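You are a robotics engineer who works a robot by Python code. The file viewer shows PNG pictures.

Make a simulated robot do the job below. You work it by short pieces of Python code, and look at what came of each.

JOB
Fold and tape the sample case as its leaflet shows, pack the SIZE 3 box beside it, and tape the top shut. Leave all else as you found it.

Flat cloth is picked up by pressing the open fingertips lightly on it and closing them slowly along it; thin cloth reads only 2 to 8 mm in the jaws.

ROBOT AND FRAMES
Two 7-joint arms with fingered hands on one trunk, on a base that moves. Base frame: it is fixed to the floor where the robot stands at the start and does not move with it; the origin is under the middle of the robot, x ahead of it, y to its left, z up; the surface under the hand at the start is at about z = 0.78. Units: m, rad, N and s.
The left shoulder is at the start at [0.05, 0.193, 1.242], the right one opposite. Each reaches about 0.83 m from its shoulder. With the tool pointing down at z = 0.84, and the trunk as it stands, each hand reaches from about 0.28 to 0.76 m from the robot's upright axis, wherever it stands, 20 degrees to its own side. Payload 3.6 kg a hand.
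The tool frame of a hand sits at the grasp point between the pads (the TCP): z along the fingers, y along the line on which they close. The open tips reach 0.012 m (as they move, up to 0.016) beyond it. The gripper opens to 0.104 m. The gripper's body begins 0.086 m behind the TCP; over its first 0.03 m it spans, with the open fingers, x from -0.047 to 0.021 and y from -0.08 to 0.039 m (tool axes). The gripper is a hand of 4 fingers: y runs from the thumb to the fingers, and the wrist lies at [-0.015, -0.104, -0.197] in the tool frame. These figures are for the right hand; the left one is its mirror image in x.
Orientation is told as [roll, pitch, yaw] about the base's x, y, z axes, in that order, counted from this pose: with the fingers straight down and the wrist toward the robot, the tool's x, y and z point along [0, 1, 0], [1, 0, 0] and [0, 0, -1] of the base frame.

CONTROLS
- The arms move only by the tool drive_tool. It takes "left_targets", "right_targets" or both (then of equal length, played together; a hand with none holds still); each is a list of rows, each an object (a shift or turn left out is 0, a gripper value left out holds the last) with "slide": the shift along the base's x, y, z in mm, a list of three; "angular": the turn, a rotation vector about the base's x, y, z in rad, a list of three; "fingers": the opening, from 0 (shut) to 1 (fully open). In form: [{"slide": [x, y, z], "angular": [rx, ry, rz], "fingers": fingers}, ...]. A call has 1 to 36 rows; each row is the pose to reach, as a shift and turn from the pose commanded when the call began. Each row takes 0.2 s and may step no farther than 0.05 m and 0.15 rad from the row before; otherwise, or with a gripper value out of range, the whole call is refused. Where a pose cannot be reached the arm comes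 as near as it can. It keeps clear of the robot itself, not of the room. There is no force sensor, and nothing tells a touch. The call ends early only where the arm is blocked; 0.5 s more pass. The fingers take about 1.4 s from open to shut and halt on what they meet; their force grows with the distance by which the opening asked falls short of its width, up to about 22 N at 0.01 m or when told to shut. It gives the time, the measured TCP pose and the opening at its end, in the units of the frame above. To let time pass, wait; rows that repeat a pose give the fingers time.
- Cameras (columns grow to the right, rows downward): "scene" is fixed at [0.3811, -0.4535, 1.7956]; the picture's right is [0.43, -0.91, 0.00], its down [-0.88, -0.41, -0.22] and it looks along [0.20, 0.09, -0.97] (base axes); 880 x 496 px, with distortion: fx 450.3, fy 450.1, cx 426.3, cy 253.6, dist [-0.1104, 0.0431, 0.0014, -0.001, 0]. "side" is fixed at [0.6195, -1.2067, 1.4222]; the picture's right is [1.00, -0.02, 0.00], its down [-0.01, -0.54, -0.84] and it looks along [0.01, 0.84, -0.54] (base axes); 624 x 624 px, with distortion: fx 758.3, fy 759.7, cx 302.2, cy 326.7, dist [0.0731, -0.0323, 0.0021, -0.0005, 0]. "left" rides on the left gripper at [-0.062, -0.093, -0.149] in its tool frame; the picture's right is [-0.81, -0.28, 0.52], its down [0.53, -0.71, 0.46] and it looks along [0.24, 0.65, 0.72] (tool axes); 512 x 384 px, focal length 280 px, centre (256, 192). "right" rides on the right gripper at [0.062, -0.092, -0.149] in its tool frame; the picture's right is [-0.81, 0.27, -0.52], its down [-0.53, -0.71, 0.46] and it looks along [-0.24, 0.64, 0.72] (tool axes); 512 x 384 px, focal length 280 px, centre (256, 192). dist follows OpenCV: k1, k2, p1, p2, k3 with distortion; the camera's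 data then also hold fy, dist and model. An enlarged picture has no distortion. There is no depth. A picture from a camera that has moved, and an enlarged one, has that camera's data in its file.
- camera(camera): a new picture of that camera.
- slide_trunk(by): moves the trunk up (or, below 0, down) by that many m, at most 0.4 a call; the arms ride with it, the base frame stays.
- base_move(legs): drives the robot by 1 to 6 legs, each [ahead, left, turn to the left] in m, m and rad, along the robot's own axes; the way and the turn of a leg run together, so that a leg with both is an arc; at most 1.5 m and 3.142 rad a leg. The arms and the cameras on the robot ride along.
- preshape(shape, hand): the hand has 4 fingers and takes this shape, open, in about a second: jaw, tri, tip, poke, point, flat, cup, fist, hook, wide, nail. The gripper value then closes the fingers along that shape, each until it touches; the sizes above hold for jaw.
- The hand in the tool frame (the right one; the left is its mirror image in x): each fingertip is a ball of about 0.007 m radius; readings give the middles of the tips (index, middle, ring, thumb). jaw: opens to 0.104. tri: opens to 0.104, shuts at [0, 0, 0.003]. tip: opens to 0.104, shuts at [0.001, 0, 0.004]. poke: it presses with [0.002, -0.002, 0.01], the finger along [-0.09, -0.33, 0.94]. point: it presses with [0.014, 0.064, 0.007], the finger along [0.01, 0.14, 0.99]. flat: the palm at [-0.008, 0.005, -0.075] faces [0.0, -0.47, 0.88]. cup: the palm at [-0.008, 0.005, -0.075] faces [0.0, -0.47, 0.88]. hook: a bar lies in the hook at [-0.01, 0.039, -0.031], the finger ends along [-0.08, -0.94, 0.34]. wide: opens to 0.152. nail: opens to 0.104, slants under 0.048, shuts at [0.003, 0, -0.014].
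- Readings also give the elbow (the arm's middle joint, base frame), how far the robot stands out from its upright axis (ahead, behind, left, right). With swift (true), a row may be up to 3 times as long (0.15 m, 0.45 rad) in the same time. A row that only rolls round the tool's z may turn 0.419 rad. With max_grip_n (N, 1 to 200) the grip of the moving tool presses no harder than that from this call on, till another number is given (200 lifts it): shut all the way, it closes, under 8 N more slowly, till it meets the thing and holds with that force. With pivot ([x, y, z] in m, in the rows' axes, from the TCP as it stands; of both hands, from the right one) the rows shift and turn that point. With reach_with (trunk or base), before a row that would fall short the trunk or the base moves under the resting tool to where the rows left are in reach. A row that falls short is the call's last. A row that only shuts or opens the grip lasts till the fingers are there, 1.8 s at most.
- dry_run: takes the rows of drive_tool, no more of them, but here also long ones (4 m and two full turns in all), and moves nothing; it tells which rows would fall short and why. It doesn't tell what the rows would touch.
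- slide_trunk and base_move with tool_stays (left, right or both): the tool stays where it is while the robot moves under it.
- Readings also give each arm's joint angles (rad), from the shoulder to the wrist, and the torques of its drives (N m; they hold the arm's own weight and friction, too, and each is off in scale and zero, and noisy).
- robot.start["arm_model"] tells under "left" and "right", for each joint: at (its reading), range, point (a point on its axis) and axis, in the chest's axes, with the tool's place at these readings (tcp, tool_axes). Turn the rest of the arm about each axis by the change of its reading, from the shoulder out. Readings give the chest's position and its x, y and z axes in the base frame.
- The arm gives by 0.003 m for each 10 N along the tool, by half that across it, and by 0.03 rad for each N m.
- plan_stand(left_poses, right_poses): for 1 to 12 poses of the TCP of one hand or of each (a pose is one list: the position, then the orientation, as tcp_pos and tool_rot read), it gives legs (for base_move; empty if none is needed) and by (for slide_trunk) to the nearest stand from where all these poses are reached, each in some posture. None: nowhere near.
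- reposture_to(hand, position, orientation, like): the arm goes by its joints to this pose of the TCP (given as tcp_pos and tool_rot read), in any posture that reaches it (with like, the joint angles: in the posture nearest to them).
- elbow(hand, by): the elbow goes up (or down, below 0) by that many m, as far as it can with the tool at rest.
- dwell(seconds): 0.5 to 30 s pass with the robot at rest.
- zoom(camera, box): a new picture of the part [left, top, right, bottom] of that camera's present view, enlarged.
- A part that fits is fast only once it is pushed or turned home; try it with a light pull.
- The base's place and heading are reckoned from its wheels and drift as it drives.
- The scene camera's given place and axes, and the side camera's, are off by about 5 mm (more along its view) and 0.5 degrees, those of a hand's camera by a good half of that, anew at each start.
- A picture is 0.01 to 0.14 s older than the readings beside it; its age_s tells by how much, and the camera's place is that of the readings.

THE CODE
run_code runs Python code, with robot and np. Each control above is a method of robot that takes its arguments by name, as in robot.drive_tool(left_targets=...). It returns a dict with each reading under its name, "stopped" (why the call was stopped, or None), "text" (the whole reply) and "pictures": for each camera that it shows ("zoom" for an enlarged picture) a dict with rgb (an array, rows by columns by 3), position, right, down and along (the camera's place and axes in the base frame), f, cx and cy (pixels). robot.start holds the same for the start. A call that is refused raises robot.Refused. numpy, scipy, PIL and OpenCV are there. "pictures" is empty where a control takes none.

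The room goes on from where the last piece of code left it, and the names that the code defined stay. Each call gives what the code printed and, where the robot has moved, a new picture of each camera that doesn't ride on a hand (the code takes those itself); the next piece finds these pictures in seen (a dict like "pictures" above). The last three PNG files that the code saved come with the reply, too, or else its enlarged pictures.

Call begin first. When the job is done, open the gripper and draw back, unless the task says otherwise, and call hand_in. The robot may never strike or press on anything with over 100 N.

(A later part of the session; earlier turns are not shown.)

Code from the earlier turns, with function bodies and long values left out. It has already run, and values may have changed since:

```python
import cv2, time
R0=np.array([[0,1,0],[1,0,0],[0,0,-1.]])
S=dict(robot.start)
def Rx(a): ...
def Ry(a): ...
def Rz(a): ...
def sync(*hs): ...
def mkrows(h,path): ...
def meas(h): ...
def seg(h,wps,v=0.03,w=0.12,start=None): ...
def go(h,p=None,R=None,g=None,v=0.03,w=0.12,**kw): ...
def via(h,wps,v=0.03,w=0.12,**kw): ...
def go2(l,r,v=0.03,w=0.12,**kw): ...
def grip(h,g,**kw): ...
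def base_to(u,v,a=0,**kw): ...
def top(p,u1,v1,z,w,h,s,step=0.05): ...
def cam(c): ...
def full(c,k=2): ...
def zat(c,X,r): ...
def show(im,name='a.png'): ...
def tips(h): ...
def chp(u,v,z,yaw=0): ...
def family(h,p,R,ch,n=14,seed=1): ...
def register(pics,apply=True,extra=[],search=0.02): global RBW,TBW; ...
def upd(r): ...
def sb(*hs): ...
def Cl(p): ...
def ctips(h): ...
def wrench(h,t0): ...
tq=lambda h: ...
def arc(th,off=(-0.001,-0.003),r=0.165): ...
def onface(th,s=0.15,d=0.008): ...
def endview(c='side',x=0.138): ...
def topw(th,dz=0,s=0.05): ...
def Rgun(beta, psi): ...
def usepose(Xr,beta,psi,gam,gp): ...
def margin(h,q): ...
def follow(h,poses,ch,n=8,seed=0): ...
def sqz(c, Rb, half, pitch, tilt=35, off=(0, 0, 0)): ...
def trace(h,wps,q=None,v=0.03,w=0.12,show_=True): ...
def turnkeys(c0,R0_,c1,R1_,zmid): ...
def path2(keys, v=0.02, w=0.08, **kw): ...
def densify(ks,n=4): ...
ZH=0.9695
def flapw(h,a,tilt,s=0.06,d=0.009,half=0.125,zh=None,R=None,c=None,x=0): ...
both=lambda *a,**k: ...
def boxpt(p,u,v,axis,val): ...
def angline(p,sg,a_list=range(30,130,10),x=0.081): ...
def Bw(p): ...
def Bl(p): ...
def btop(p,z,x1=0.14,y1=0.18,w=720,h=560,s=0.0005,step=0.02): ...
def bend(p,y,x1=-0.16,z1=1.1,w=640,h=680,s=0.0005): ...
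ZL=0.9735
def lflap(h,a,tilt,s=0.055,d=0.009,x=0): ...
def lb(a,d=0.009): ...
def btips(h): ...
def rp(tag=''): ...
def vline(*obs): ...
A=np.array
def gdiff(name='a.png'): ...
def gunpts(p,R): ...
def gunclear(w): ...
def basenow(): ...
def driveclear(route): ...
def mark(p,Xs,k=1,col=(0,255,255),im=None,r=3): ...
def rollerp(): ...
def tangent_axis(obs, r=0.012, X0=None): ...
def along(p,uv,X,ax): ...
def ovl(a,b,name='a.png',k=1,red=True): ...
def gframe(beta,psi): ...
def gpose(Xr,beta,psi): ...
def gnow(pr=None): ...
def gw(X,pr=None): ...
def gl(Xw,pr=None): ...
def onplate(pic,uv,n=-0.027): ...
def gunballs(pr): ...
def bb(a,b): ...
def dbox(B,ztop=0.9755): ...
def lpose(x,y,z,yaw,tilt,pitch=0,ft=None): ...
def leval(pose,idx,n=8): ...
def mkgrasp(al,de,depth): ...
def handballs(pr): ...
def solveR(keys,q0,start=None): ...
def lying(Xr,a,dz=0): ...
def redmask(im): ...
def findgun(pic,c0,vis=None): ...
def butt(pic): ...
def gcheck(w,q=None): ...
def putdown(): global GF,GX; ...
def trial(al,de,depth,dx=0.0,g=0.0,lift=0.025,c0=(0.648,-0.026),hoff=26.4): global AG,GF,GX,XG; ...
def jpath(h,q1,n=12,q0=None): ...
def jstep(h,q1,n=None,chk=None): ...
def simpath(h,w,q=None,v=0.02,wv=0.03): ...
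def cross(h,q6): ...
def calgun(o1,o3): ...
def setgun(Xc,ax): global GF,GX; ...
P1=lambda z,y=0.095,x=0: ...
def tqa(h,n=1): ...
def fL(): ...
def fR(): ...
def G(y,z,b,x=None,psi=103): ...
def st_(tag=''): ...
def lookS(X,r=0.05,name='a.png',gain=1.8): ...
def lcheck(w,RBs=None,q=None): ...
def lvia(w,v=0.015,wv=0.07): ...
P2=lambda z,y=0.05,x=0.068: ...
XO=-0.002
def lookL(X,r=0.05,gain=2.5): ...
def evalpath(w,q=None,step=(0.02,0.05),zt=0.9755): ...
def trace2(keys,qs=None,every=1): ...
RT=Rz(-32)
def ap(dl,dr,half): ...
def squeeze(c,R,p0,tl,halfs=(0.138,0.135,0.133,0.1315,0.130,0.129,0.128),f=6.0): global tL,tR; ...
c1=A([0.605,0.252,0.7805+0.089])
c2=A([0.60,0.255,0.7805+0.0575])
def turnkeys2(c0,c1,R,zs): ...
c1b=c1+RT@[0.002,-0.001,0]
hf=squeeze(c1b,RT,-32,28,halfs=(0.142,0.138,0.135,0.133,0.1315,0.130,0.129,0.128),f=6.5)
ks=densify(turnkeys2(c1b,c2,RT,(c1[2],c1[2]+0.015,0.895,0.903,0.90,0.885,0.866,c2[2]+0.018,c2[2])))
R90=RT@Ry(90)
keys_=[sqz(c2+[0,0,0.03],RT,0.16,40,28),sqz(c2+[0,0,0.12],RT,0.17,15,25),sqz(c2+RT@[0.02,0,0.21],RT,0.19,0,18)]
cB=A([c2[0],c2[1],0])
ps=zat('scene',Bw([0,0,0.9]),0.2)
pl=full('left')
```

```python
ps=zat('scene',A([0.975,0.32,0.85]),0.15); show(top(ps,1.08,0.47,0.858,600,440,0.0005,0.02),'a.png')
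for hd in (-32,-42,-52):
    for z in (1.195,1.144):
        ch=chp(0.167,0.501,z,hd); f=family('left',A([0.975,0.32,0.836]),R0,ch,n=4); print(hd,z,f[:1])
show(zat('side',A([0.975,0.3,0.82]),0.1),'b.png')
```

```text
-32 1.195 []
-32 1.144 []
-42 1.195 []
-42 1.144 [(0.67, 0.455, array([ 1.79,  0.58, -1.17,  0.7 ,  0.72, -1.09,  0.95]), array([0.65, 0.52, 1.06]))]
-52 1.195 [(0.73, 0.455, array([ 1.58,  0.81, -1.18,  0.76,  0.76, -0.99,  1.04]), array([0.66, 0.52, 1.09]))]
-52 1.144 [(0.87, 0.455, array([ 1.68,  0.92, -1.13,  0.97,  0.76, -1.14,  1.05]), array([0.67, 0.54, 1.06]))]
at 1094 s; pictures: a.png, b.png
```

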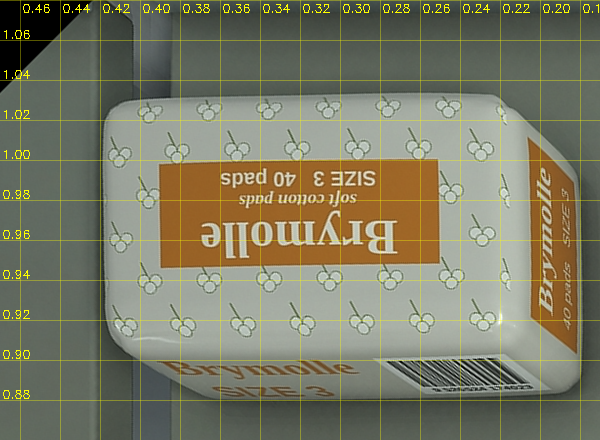

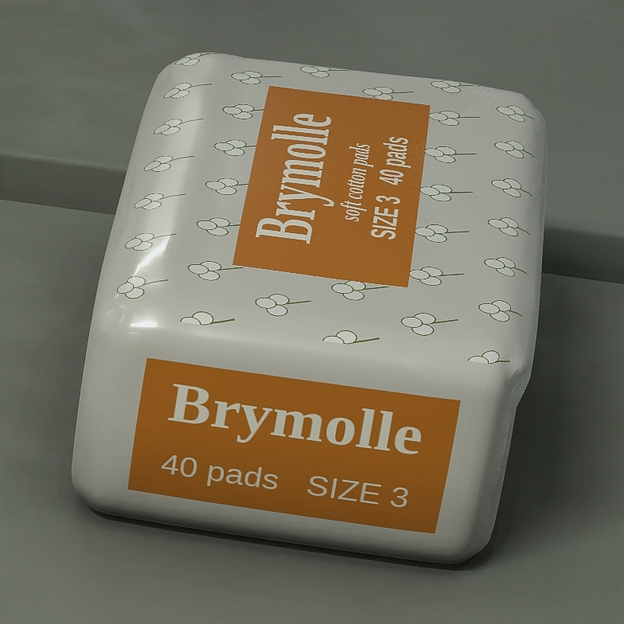

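```python
go2((A([0.70,0.50,1.15]),Rz(0)@Rx(-8)@R0),(A([0.50,0.06,1.12]),Rz(-32)@Rx(18)@R0)); upd(robot.preshape(shape='wide',hand='left')); grip('left',1.0)
def gunpts(p,R): return np.array([p])
u0,v0,a0=basenow(); driveclear([(u0,v0,-52)])
base_to(u0,v0,-52); r=upd(robot.slide_trunk(by=-0.07)); upd(robot.dwell(seconds=0.7)); sync(); sb('left','right')
w=[(A([0.86,0.33,1.04]),Rz(1)@R0),(A([0.955,0.32,0.94]),Rz(1)@R0),(A([0.9735,0.3205,0.836]),Rz(1)@R0)]; trace('left',w)
```

```text
(np.float64(0.16721334556669004), np.float64(0.5005132147327768), -52) clear 0.153
base stop: None
left p [0.6671 0.3144 1.0814] err mm [0. 0. 0.] rot err [0. 0. 0.] open 0.1517 q [1.471, 1.056, -0.468, 2.3, 1.011, -2.014, 1.353] el [0.663 0.609 1.103]
right p [ 0.3235 -0.0279  1.0504] err mm [0. 0. 0.] rot err [0. 0. 0.] open 0.064 q [1.243, 0.733, -0.218, 2.077, 0.998, -1.756, 0.759] el [0.01  0.059 1.021]
t 1100.6 base [0.167 0.506] -52.1 chest [0.199 0.462 1.182] bow 27.7 trunk [-0.407, 0.129]
clearance L,R 0.136 0.21
   l [ 1.57  1.   -0.66  1.62  0.65 -1.84  1.1 ] err 0.0 step 0.12 clear 0.147
   l [ 1.55  0.87 -0.72  1.1   0.55 -1.41  0.94] err 0.0 step 0.13 clear 0.151
   l [ 1.47  0.75 -0.76  0.81  0.5  -1.12  0.94] err 0.0 step 0.1 clear 0.155
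at 1101 s; pictures: scene, side
```

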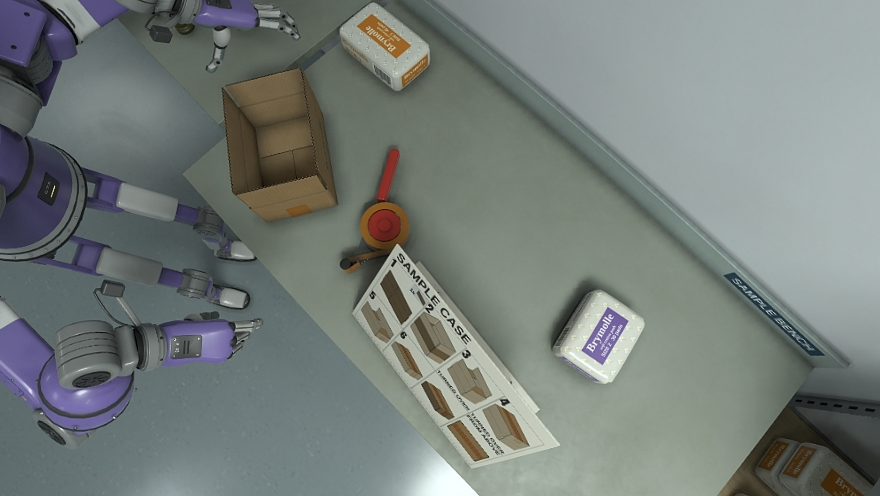

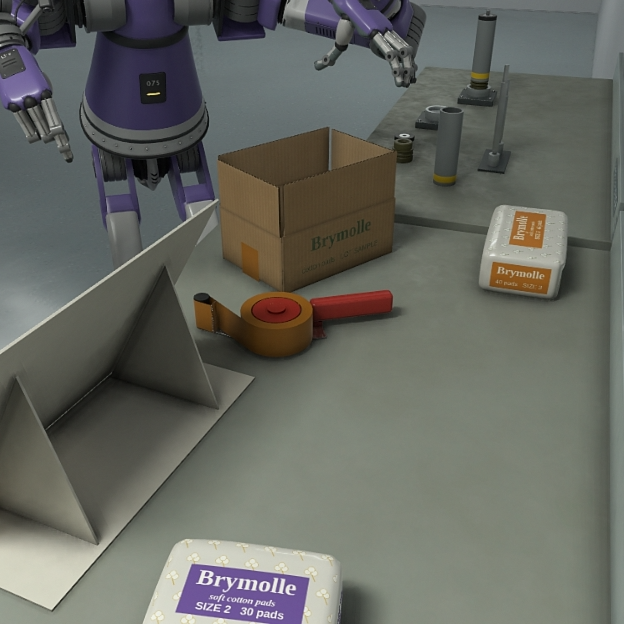

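```python
register([full('right')],search=0.03)
via('left',w[:2]); upd(robot.dwell(seconds=0.5)); sb('left'); pl=full('left'); show(top(pl,1.08,0.47,0.858,600,440,0.0005,0.02),'a.png'); show(pl,'b.png'); print(S['left_fingertips'])
```

```text
register n 61 du,dv mm [ 4.9 -4.8] dyaw -0.45 median res mm 0.92
left p [0.9533 0.32   0.9394] err mm [-1.7  0.  -0.6] rot err [-0.1  0.1  0. ] open 0.1517 q [1.571, 0.944, -0.845, 1.176, 0.637, -1.403, 1.025] el [0.675 0.56  1.097]
t 1104.0 base [0.175 0.504] -52.5 chest [0.207 0.459 1.182] bow 27.8 trunk [-0.407, 0.129]
clearance L,R 0.146 0.207
[[-0.0066, 0.0812, -0.0137], [0.0106, 0.0834, -0.0127], [0.0283, 0.0841, -0.0169], [-0.0002, -0.0841, -0.0146]]
at 1104 s; pictures: scene, side, a.png, b.png
```

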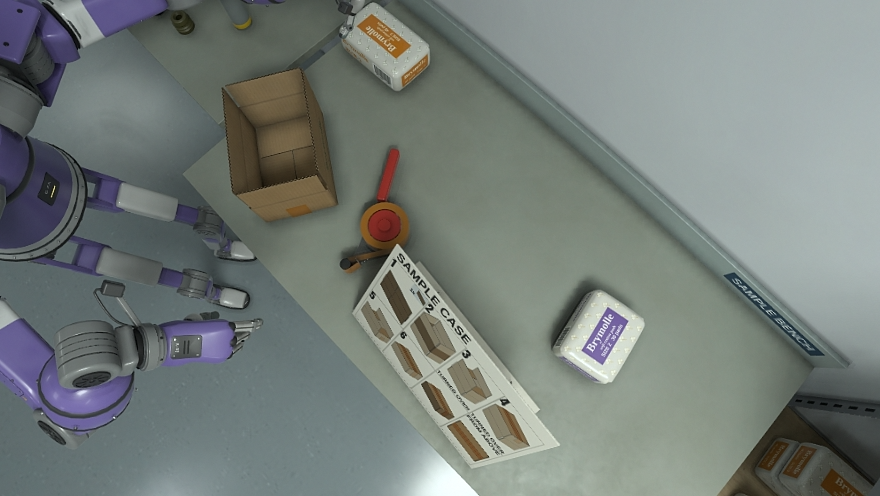

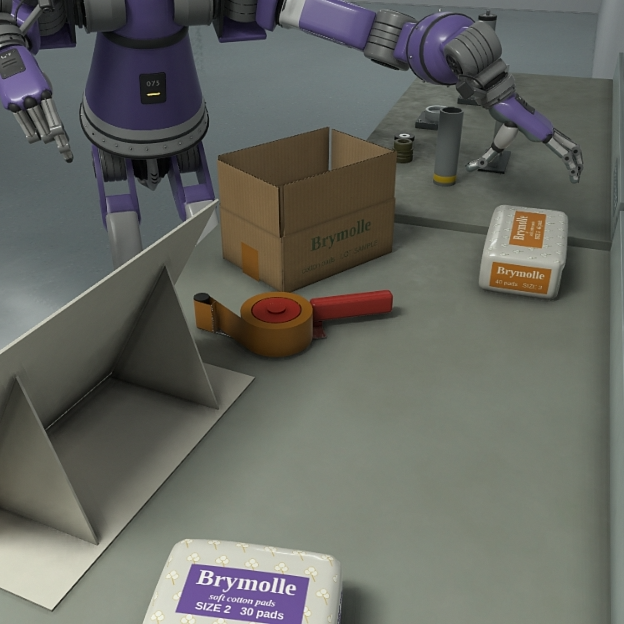

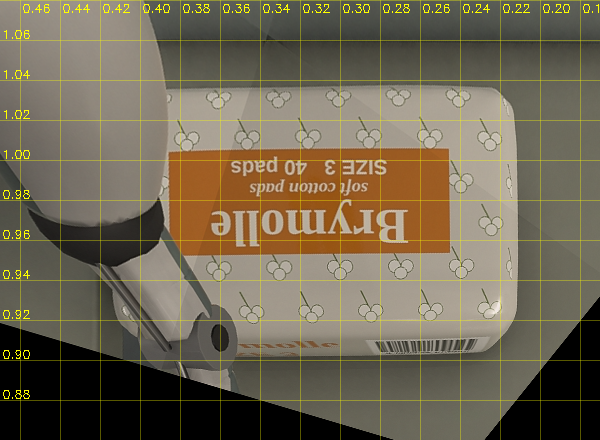

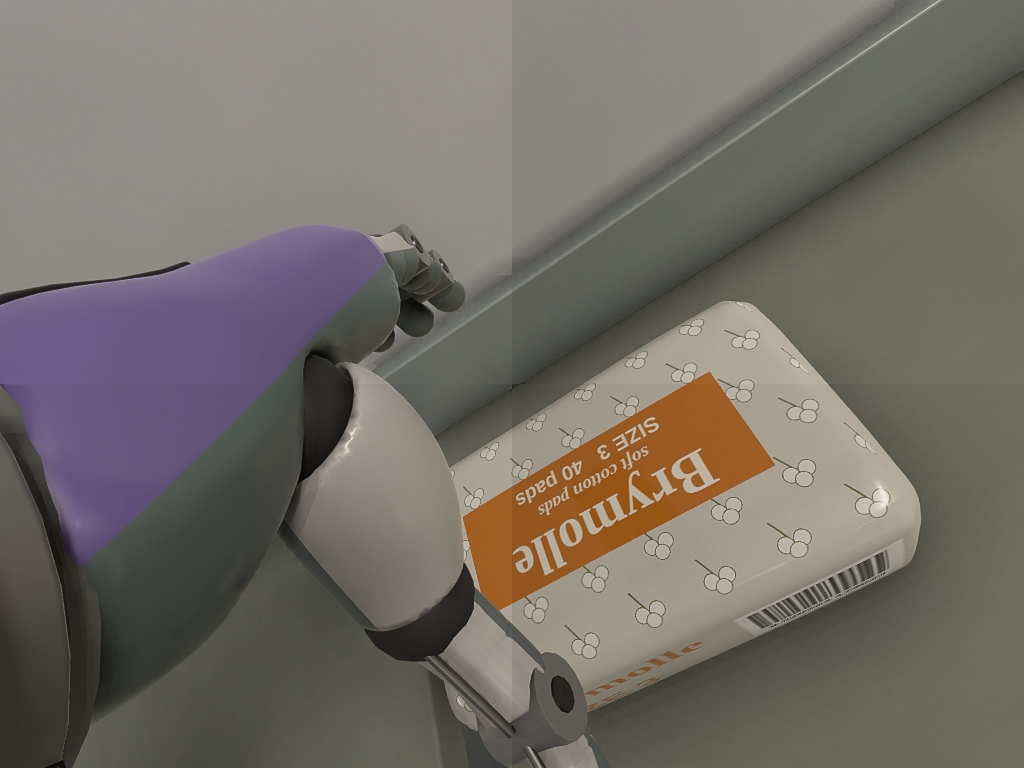

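```python
PK=A([0.979,0.3105,0.0]); RP=Rz(0.8)@R0
via('left',[(PK+[0,0,0.885],RP)],v=0.02); go('left',PK+[0,0,0.836],RP,v=0.01); tL=tq('left'); grip('left',0.6); upd(robot.dwell(seconds=0.7)); sb('left'); print(S['left_fingertips'],tips('left'),wrench('left',tL))
show(zat('side',PK+[0,0,0.85],0.11),'a.png'); pk_ref=cam('left')
```

```text
left p [0.9785 0.3109 0.8364] err mm [-0.5  0.4  0.4] rot err [-0.1  0.2 -0.3] open 0.1273 q [1.497, 0.78, -0.853, 0.82, 0.571, -1.11, 0.97] el [0.662 0.52  1.066]
t 1108.3 base [0.175 0.504] -52.5 chest [0.206 0.459 1.182] bow 27.7 trunk [-0.407, 0.129]
clearance L,R 0.154 0.207
[[-0.0061, 0.0711, -0.0054], [0.0104, 0.0696, -0.0023], [0.0286, 0.0694, -0.0059], [-0.001, -0.0728, -0.0064]] [[1.0496 0.3053 0.8415]
 [1.048  0.3218 0.8384]
 [1.0477 0.34   0.842 ]
 [0.9057 0.3093 0.8431]] [-1.3 -0.7  4.2]
at 1108 s; pictures: scene, side, a.png
```

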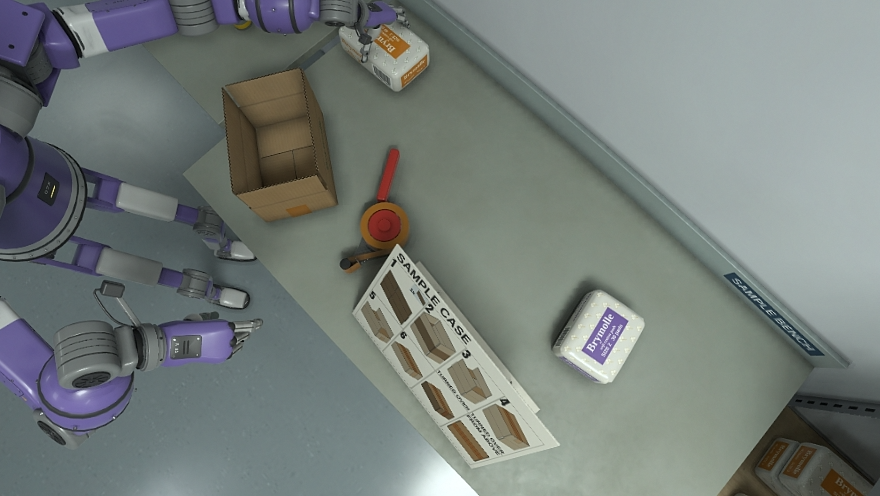

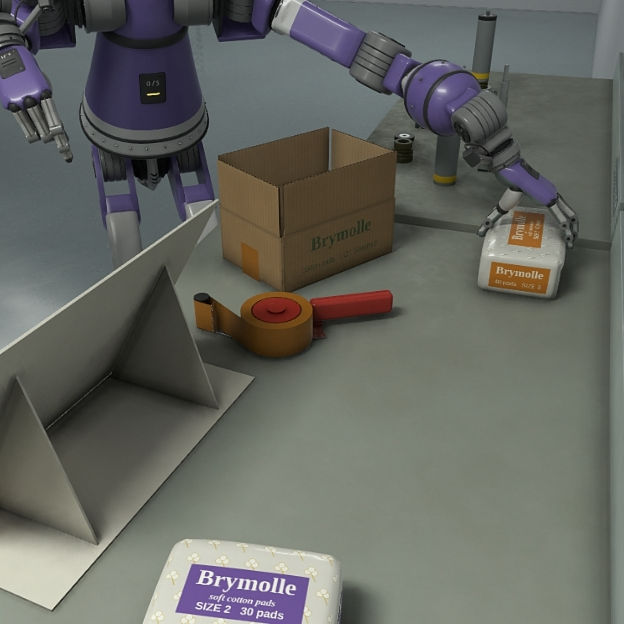

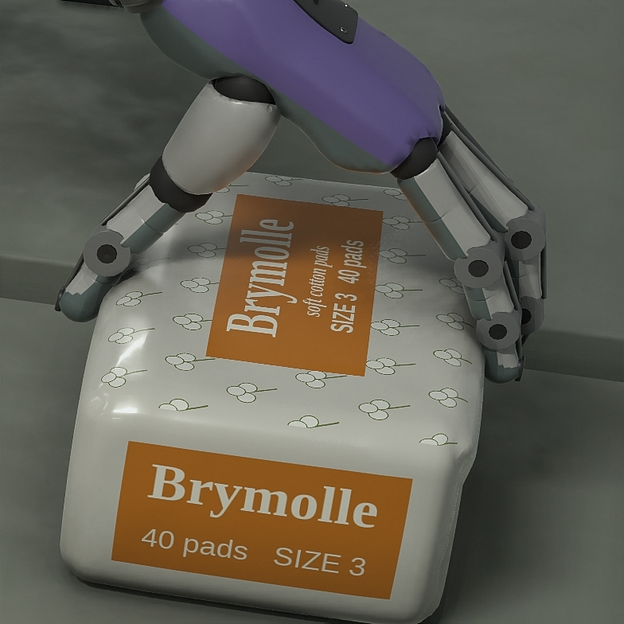

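```python
go('left',PK+[0,0,0.856],RP,v=0.008); upd(robot.dwell(seconds=1)); print(S['left_fingertips'],wrench('left',tL)); ovl(pk_ref,cam('left'),'a.png',1.5)
RI=Rz(-32.5)@R0
def pkpose(z,x=-0.001,y=-0.002,R=RI): return Bw([x,y,z])-R@[0.005,-0.001,0],R
w=[(PK+[-0.02,0,0.96],RP),(PK+[-0.07,0,1.06],Rz(-5)@R0),pkpose(1.06)]; trace('left',w+[pkpose(0.845)])
```

```text
[[-0.0061, 0.0693, -0.0046], [0.0105, 0.069, -0.002], [0.0272, 0.0677, -0.0054], [-0.002, -0.0735, -0.0042]] [ 0.6  0.4 -4.9]
   l [ 1.62  0.9  -0.81  1.12  0.61 -1.44  0.97] err 0.0 step 0.08 clear 0.158
   l [ 1.74  0.98 -0.77  1.39  0.7  -1.69  0.92] err 0.0 step 0.09 clear 0.171
   l [ 1.89  0.89 -1.04  2.31  1.07 -1.98  1.5 ] err 0.0 step 0.13 clear 0.202
   l [ 1.45  0.94 -1.37  2.25  0.47 -1.59  1.62] err 0.0 step 0.08 clear 0.121
at 1110 s; pictures: scene, side, a.png
```

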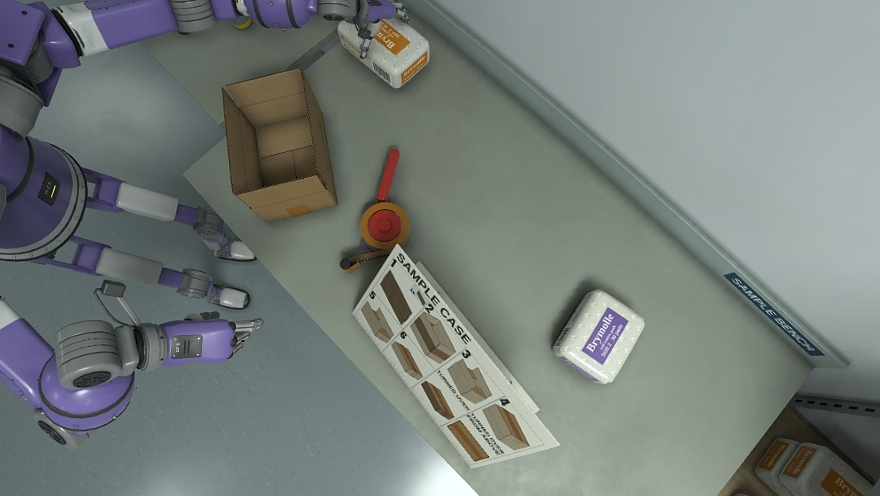

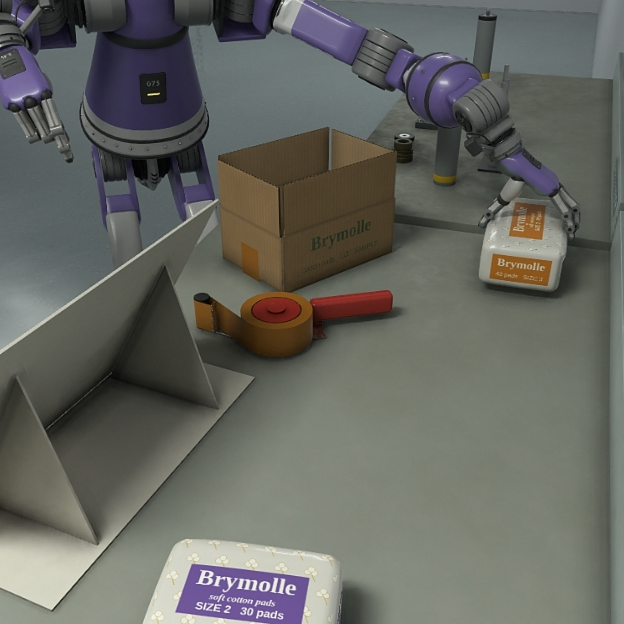

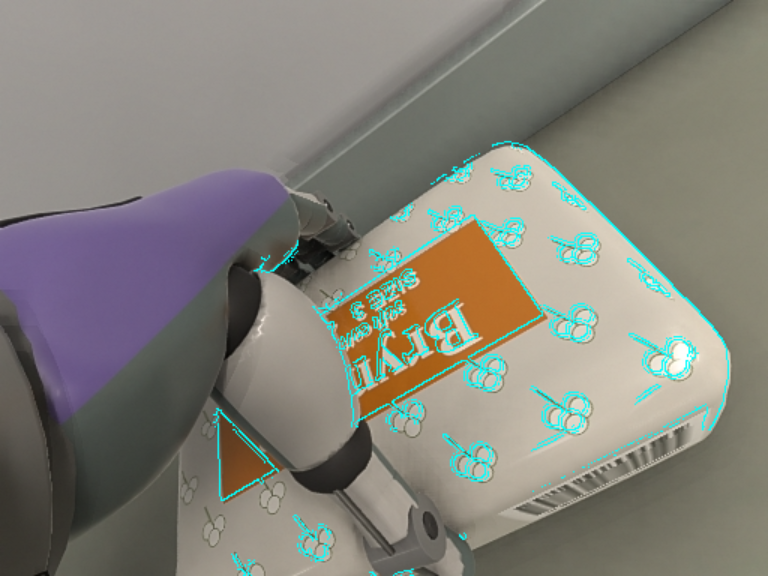

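```python
a_=cam('left'); upd(robot.dwell(seconds=4)); b_=cam('left')
def shift(a,b,box=(230,130,420,280)):
    g=lambda p:cv2.cvtColor(p['rgb'].astype(np.uint8),cv2.COLOR_RGB2GRAY)[box[1]:box[3],box[0]:box[2]].astype(np.float32)
    return np.round(cv2.phaseCorrelate(g(a),g(b))[0],2)
s_=shift(a_,b_); print('creep px',s_,shift(pk_ref,b_))
if np.abs(s_).max()<1:
    via('left',[(PK+[-0.02,0,0.92],RP),(PK+[-0.10,0,0.99],Rz(-5)@R0)],v=0.02,w=0.06)
    r=upd(robot.slide_trunk(by=0.065)); upd(robot.dwell(seconds=0.7)); sync(); sb('left','right'); print(shift(a_,cam('left')))
    trace('left',[pkpose(1.055),pkpose(0.845)])
```

```text
creep px [0.49 0.14] [3.34 2.04]
left p [0.8782 0.311  1.0534] err mm [0. 0. 0.] rot err [0. 0. 0.] open 0.1242 q [1.241, 0.81, -0.405, 1.468, 0.429, -1.702, 0.871] el [0.648 0.562 1.126]
right p [ 0.3285 -0.0318  1.1138] err mm [0. 0. 0.] rot err [0. 0. 0.] open 0.064 q [1.145, 0.761, -0.304, 2.0, 0.998, -1.663, 0.745] el [0.    0.07  1.103]
t 1118.9 base [0.175 0.504] -52.5 chest [0.193 0.477 1.252] bow 20.2 trunk [-0.472, 0.064]
clearance L,R 0.18 0.238
[1.24 1.05]
   l [ 1.31  0.79 -0.83  2.27  0.69 -1.98  1.32] err 0.0 step 0.12 clear 0.189
   l [ 0.94  0.8  -1.08  2.03  0.24 -1.48  1.42] err 0.0 step 0.07 clear 0.141
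at 1119 s; pictures: scene, side
```

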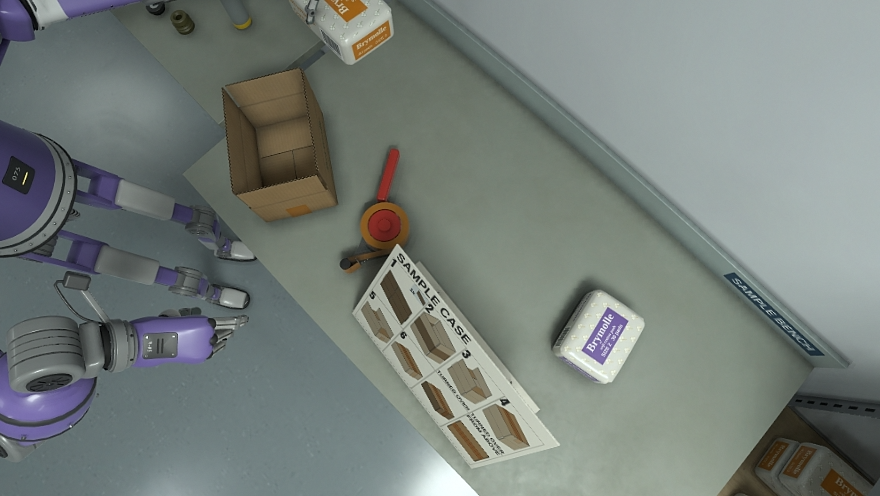

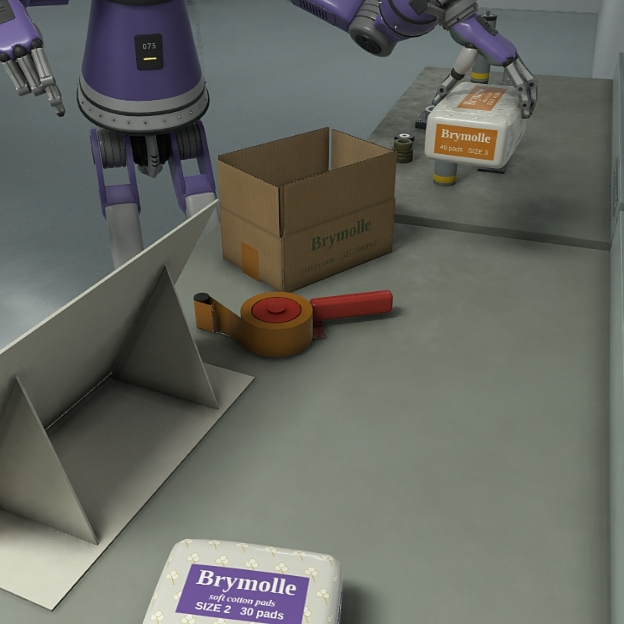

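```python
w=[pkpose(1.058,R=Rz(-32.5)@Rx(-4)@R0)]
t_=robot.dry_run(left_targets=mkrows('left',seg('left',w,0.025,0.07)))['text']; print(t_[:200])
if 'every row is in reach' in t_:
    via('left',w,v=0.025,w=0.07); go('left',*pkpose(1.045),v=0.01,w=0.04); sb('left'); pl=cam('left'); print(shift(a_,pl))
    show(btop(pl,0.975),'a.png'); show(cv2.resize(pl['rgb'].astype(np.uint8),None,fx=1.5,fy=1.5),'b.png'); show(zat('side',Bw([0,0,0.98]),0.18),'c.png')
```

```text
every row is in reach
left fingertips at the last pose, as now bent (base frame): [[0.675, -0.025, 1.063], [0.688, -0.015, 1.059], [0.701, -0.004, 1.06], [0.594, 0.09, 1.064]]
left p [0.597  0.2489 1.0455] err mm [ 0.7 -0.2  0.5] rot err [ 0.  -0.2  0.2] open 0.1242 q [1.311, 0.812, -0.878, 2.272, 0.684, -1.941, 1.347] el [0.648 0.548 1.127]
t 1122.6 base [0.175 0.504] -52.5 chest [0.193 0.476 1.254] bow 20.0 trunk [-0.472, 0.064]
clearance L,R 0.19 0.238
[2.27 0.94]
at 1123 s; pictures: scene, side, a.png, b.png, c.png
```

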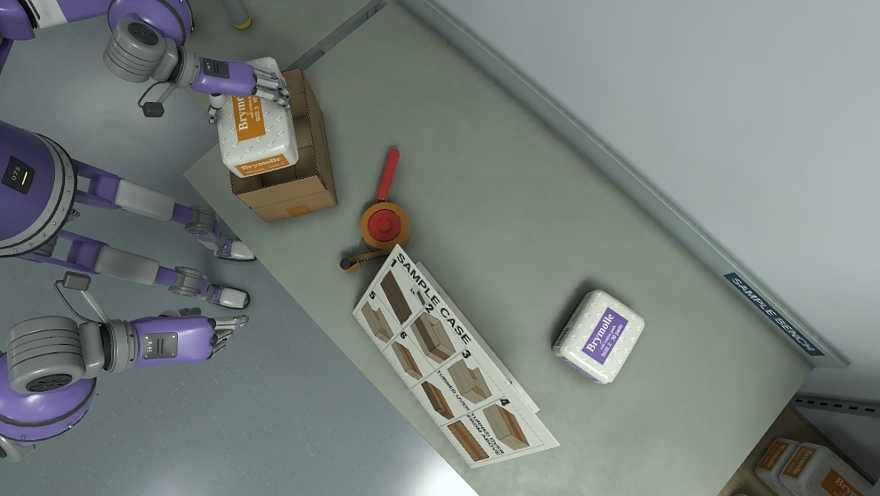

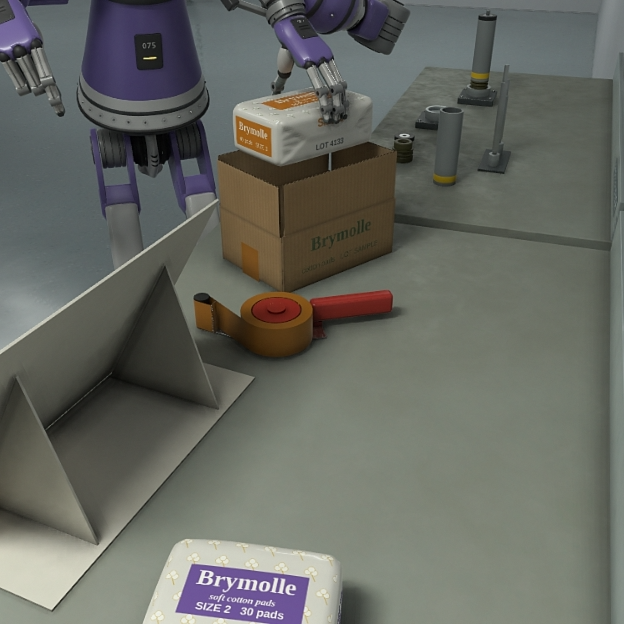

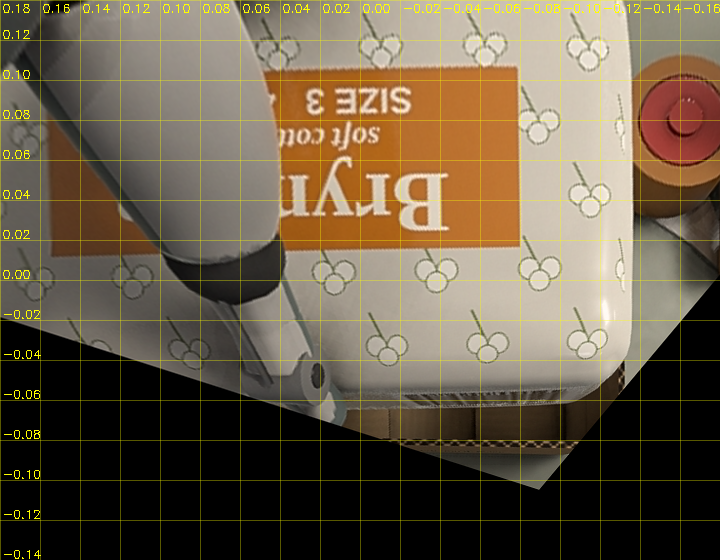

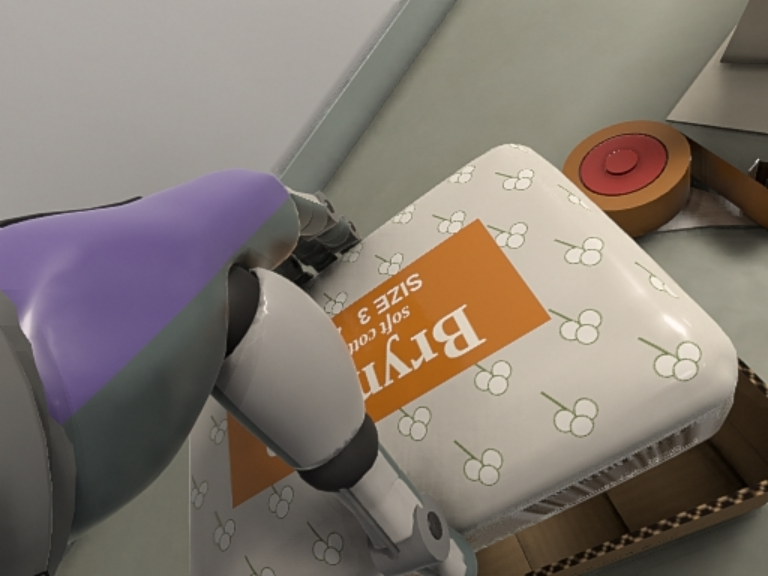

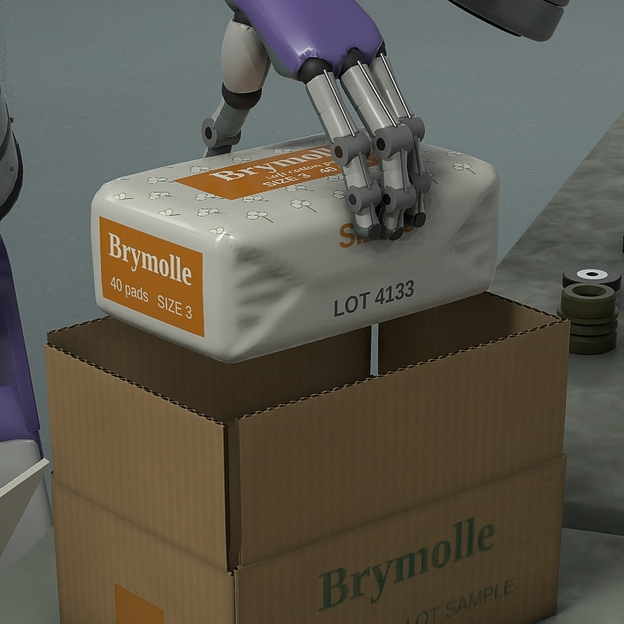

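```python
def pk(z): return pkpose(z,0.004,-0.005)
go('left',*pk(1.04),v=0.005); 
for z in (1.0,0.97,0.93,0.89,0.865):
    tL=tq('left'); go('left',*pk(z),v=0.012); print(z,meas('left')[0].round(4),fL(),S['left_gripper opening'] if 'left_gripper opening' in S else '',shift(a_,cam('left')))
    if z==0.97: show(zat('scene',Bw([0,0,0.97]),0.14),'a.png')
show(zat('scene',Bw([0,0,0.93]),0.15),'b.png'); show(zat('side',Bw([0,0,0.93]),0.18),'c.png')
```

```text
1.0 [0.5996 0.244  0.9996] [ 1.2 -0.4 -1.4]  [2.43 1.44]
0.97 [0.5995 0.2438 0.9702] [ 0.7 -0.1 -0.6]  [2.43 1.43]
0.93 [0.599  0.2427 0.9302] [ 1.9 -1.  -1.9]  [2.48 1.78]
0.89 [0.5991 0.2432 0.8903] [ 0.4  0.3 -0.4]  [2.64 1.36]
0.865 [0.5982 0.2439 0.8658] [ 0.7 -0.2 -0.8]  [3.28 1.67]
at 1129 s; pictures: scene, side, a.png, b.png, c.png
```

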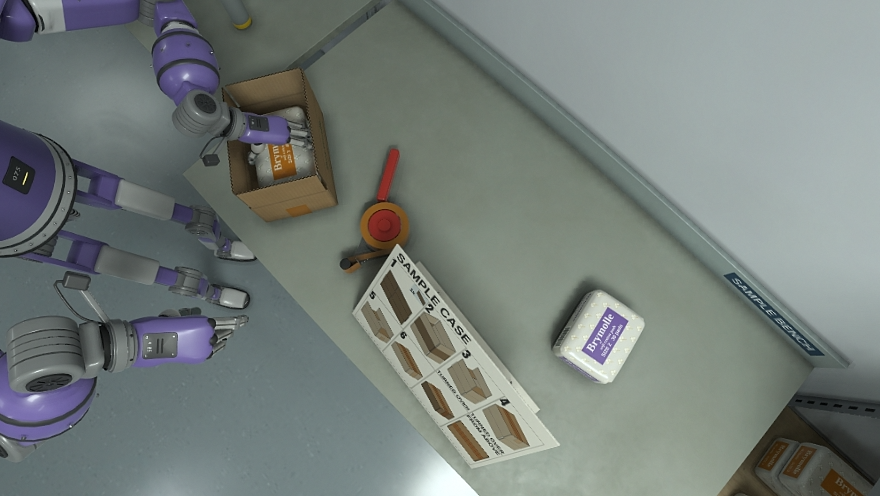

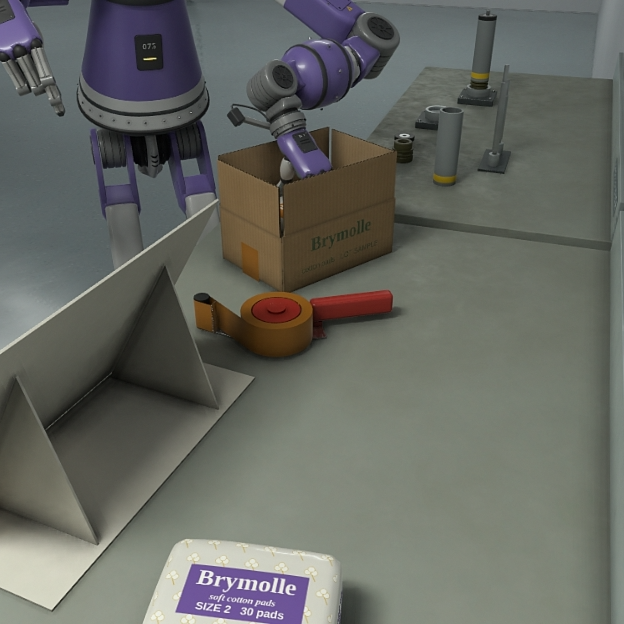

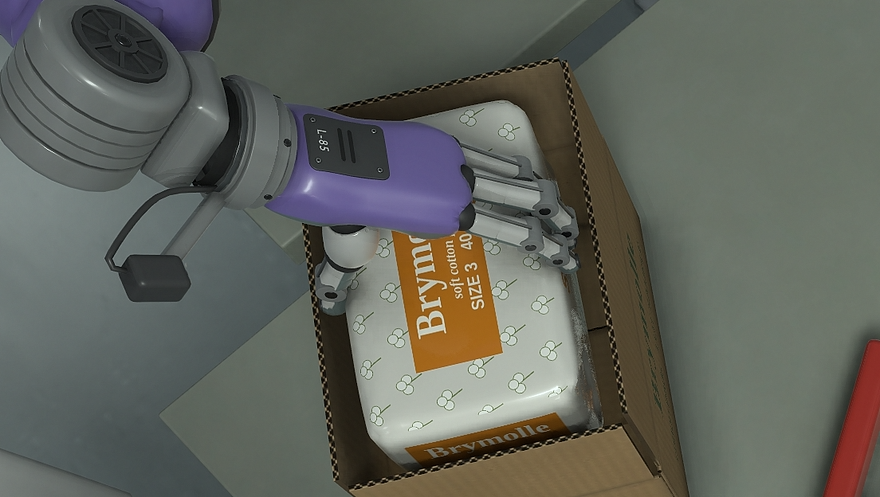

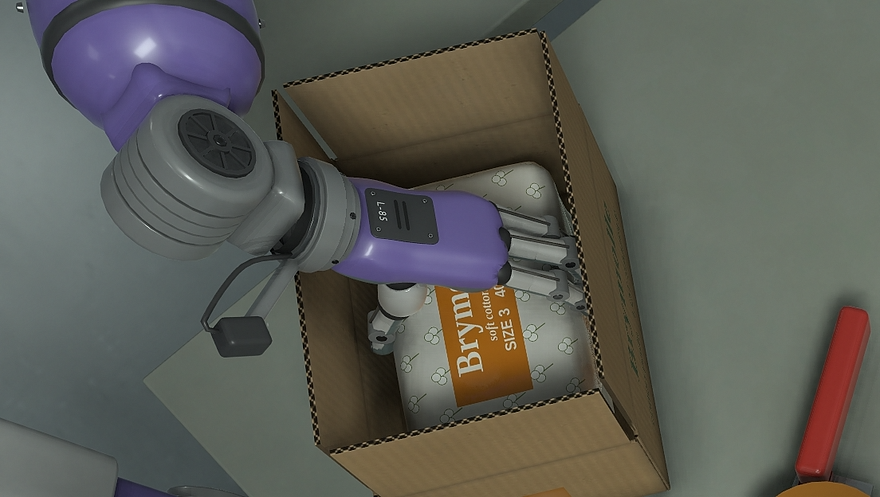

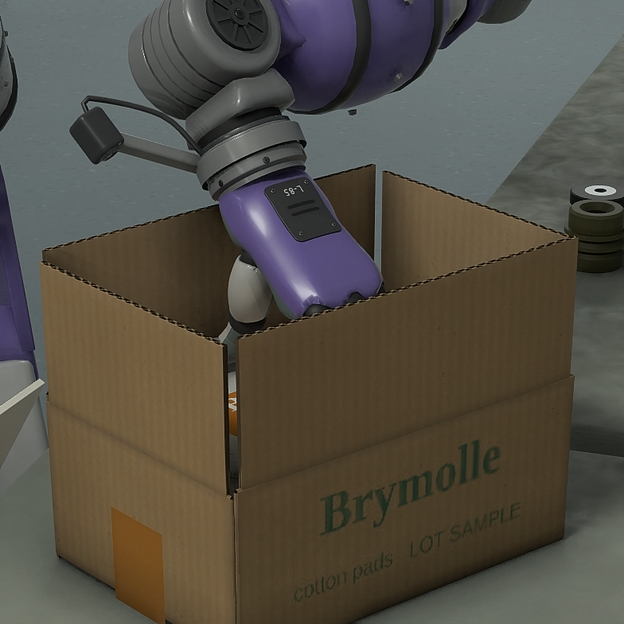

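```python
tL=tq('left'); r0=zat('scene',Bw([0,0,0.93]),0.15)
for z in (0.857,0.852,0.848,0.845,0.842,0.840):
    go('left',*pk(z),v=0.003); f=fL(); print(z,meas('left')[0].round(4),f,shift(a_,cam('left')))
    if f[2]>3.5: break
zk=z; ovl(r0,zat('scene',Bw([0,0,0.93]),0.15),'a.png')
```

```text
0.857 [0.5985 0.2417 0.8566] [-1.3  0.7  1.5] [3.03 1.97]
0.852 [0.5991 0.2434 0.8531] [-1.2  0.8  2. ] [3.28 2.08]
0.848 [0.599  0.244  0.8491] [-0.2 -0.   3.7] [3.29 2.03]
at 1132 s; pictures: scene, side, a.png
```

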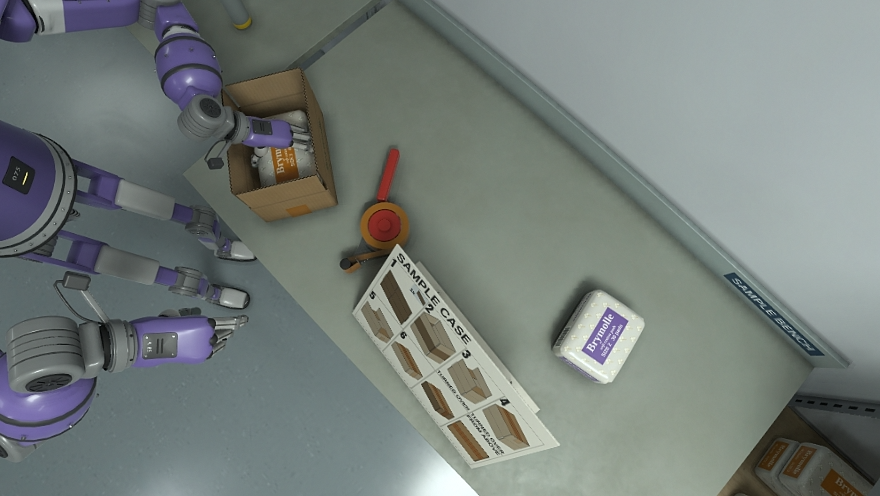

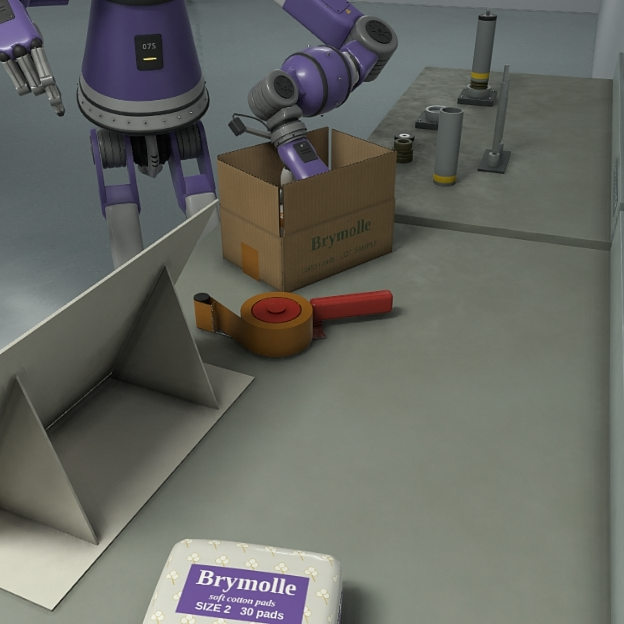

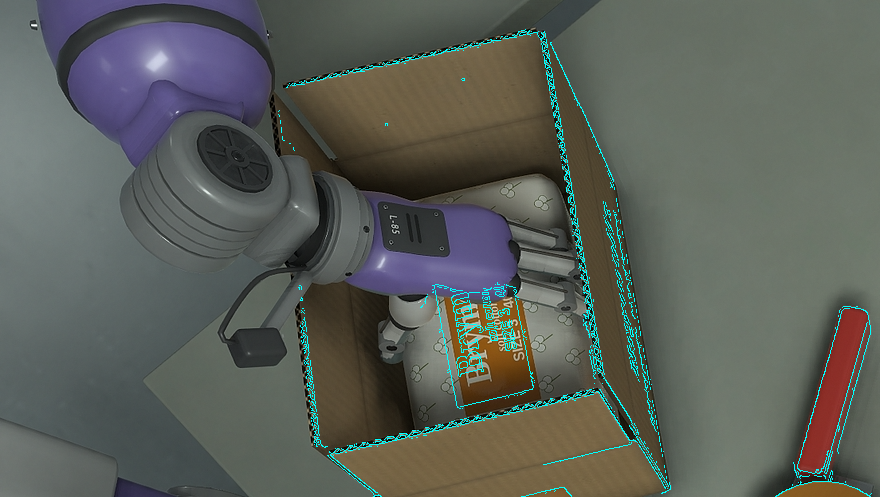

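```python
import inspect
print(ZH,ZL,cB,XO,fL())
```

```text
0.9695 0.9735 [0.6   0.255 0.   ] -0.002 [-0.2 -0.   3.7]
at 1132 s; pictures: none, as the robot has not moved
```

```python
from PIL import Image
for c in ['left','right','side']:
    r=robot.camera(camera=c); Image.fromarray(r['pictures'][c]['rgb']).save(f'/tmp/now_{c}.png')
st=btips('left'); print(st, S['left_opening'] if 'left_opening' in S else [k for k in S])
```

```text
[[ 0.0718 -0.0167  0.8515]
 [ 0.0718  0.0003  0.8497]
 [ 0.072   0.017   0.851 ]
 [-0.0679 -0.0123  0.8551]] 0.1241
at 1132 s; pictures: now_left.png, now_right.png, now_side.png
```

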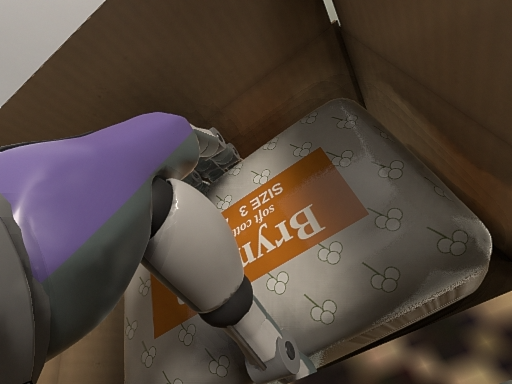

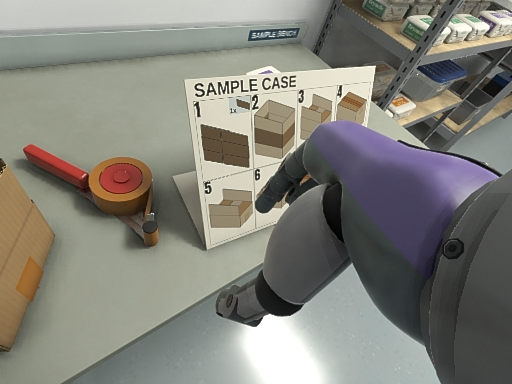

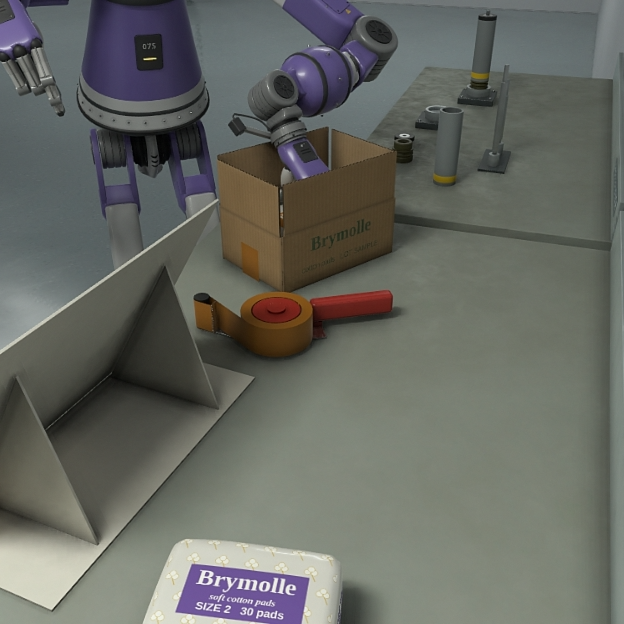

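```python
a0=cam('side'); l0=cam('left')
go('left',*pk(0.8465),v=0.002); print(fL(),meas('left')[0].round(4))
grip('left',0.80); upd(robot.dwell(seconds=0.8)); print(fL(),btips('left'),S['left_opening'])
grip('left',0.875); upd(robot.dwell(seconds=1.0)); print(fL(),btips('left'),S['left_opening'])
l1=cam('left'); show(np.hstack([l0['rgb'],l1['rgb']]).astype(np.uint8),'a.png')
```

```text
[ 0.9 -0.4  4. ] [0.5989 0.244  0.849 ]
[-1.5 -0.   5. ] [[ 0.0735 -0.0161  0.8518]
 [ 0.0738  0.0015  0.8498]
 [ 0.0731  0.0164  0.8528]
 [-0.0684 -0.0117  0.8548]] 0.1261
[1.1 0.7 7.2] [[ 0.0793 -0.0165  0.8553]
 [ 0.0782  0.0013  0.852 ]
 [ 0.077   0.0176  0.8544]
 [-0.0697 -0.0118  0.8568]] 0.1379
at 1136 s; pictures: scene, side, a.png
```

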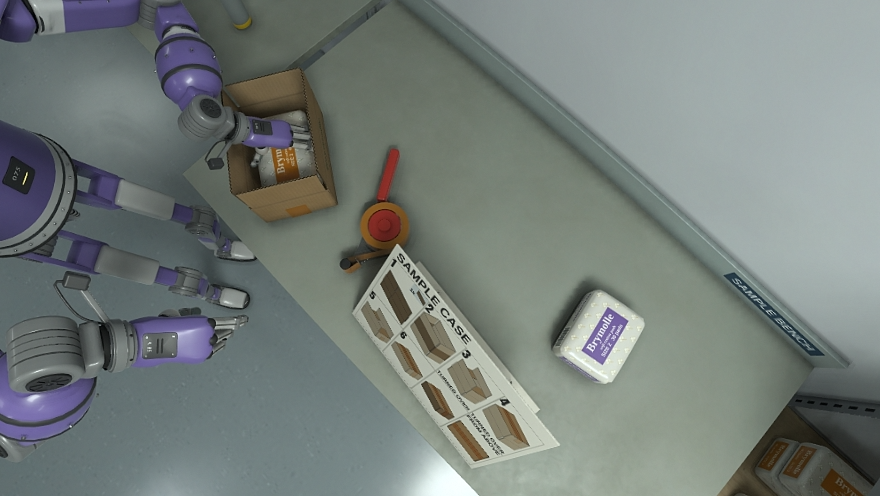

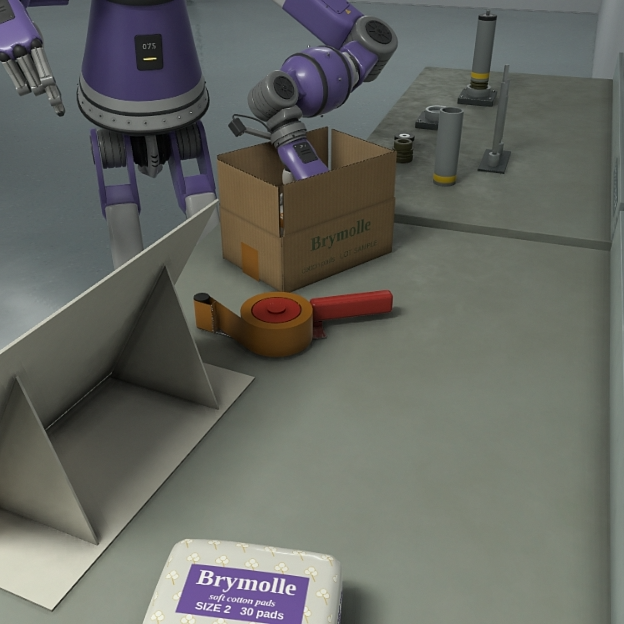

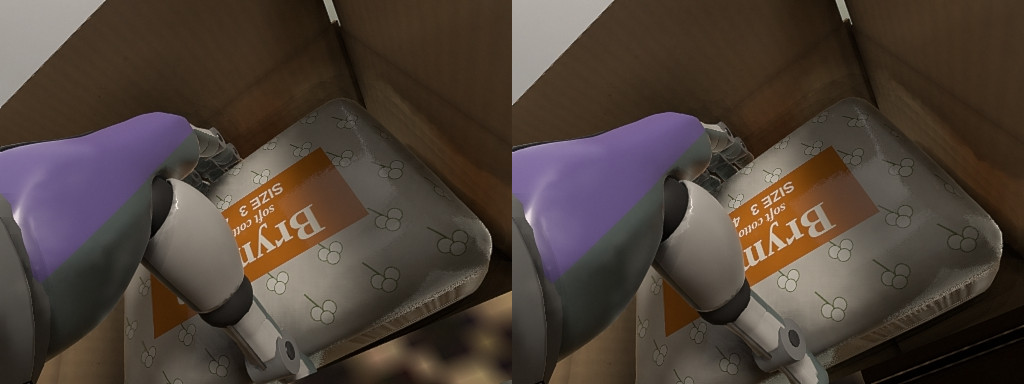

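```python
go('left',*pk(0.856),v=0.003); print(fL(),btips('left')); l2=cam('left')
go('left',*pk(0.875),v=0.005); print(fL(),btips('left')); l3=cam('left')
show(np.hstack([l2['rgb'],l3['rgb']]).astype(np.uint8),'a.png')
```

```text
[-0.1 -0.   5.8] [[ 0.0751 -0.0158  0.8612]
 [ 0.0741  0.0013  0.8597]
 [ 0.0725  0.0172  0.8622]
 [-0.0678 -0.01    0.8631]]
[-1.6  0.3  5.4] [[ 0.0777 -0.0157  0.8838]
 [ 0.0776  0.0028  0.8825]
 [ 0.0792  0.0179  0.8872]
 [-0.0681 -0.0085  0.8842]]
at 1139 s; pictures: scene, side, a.png
```

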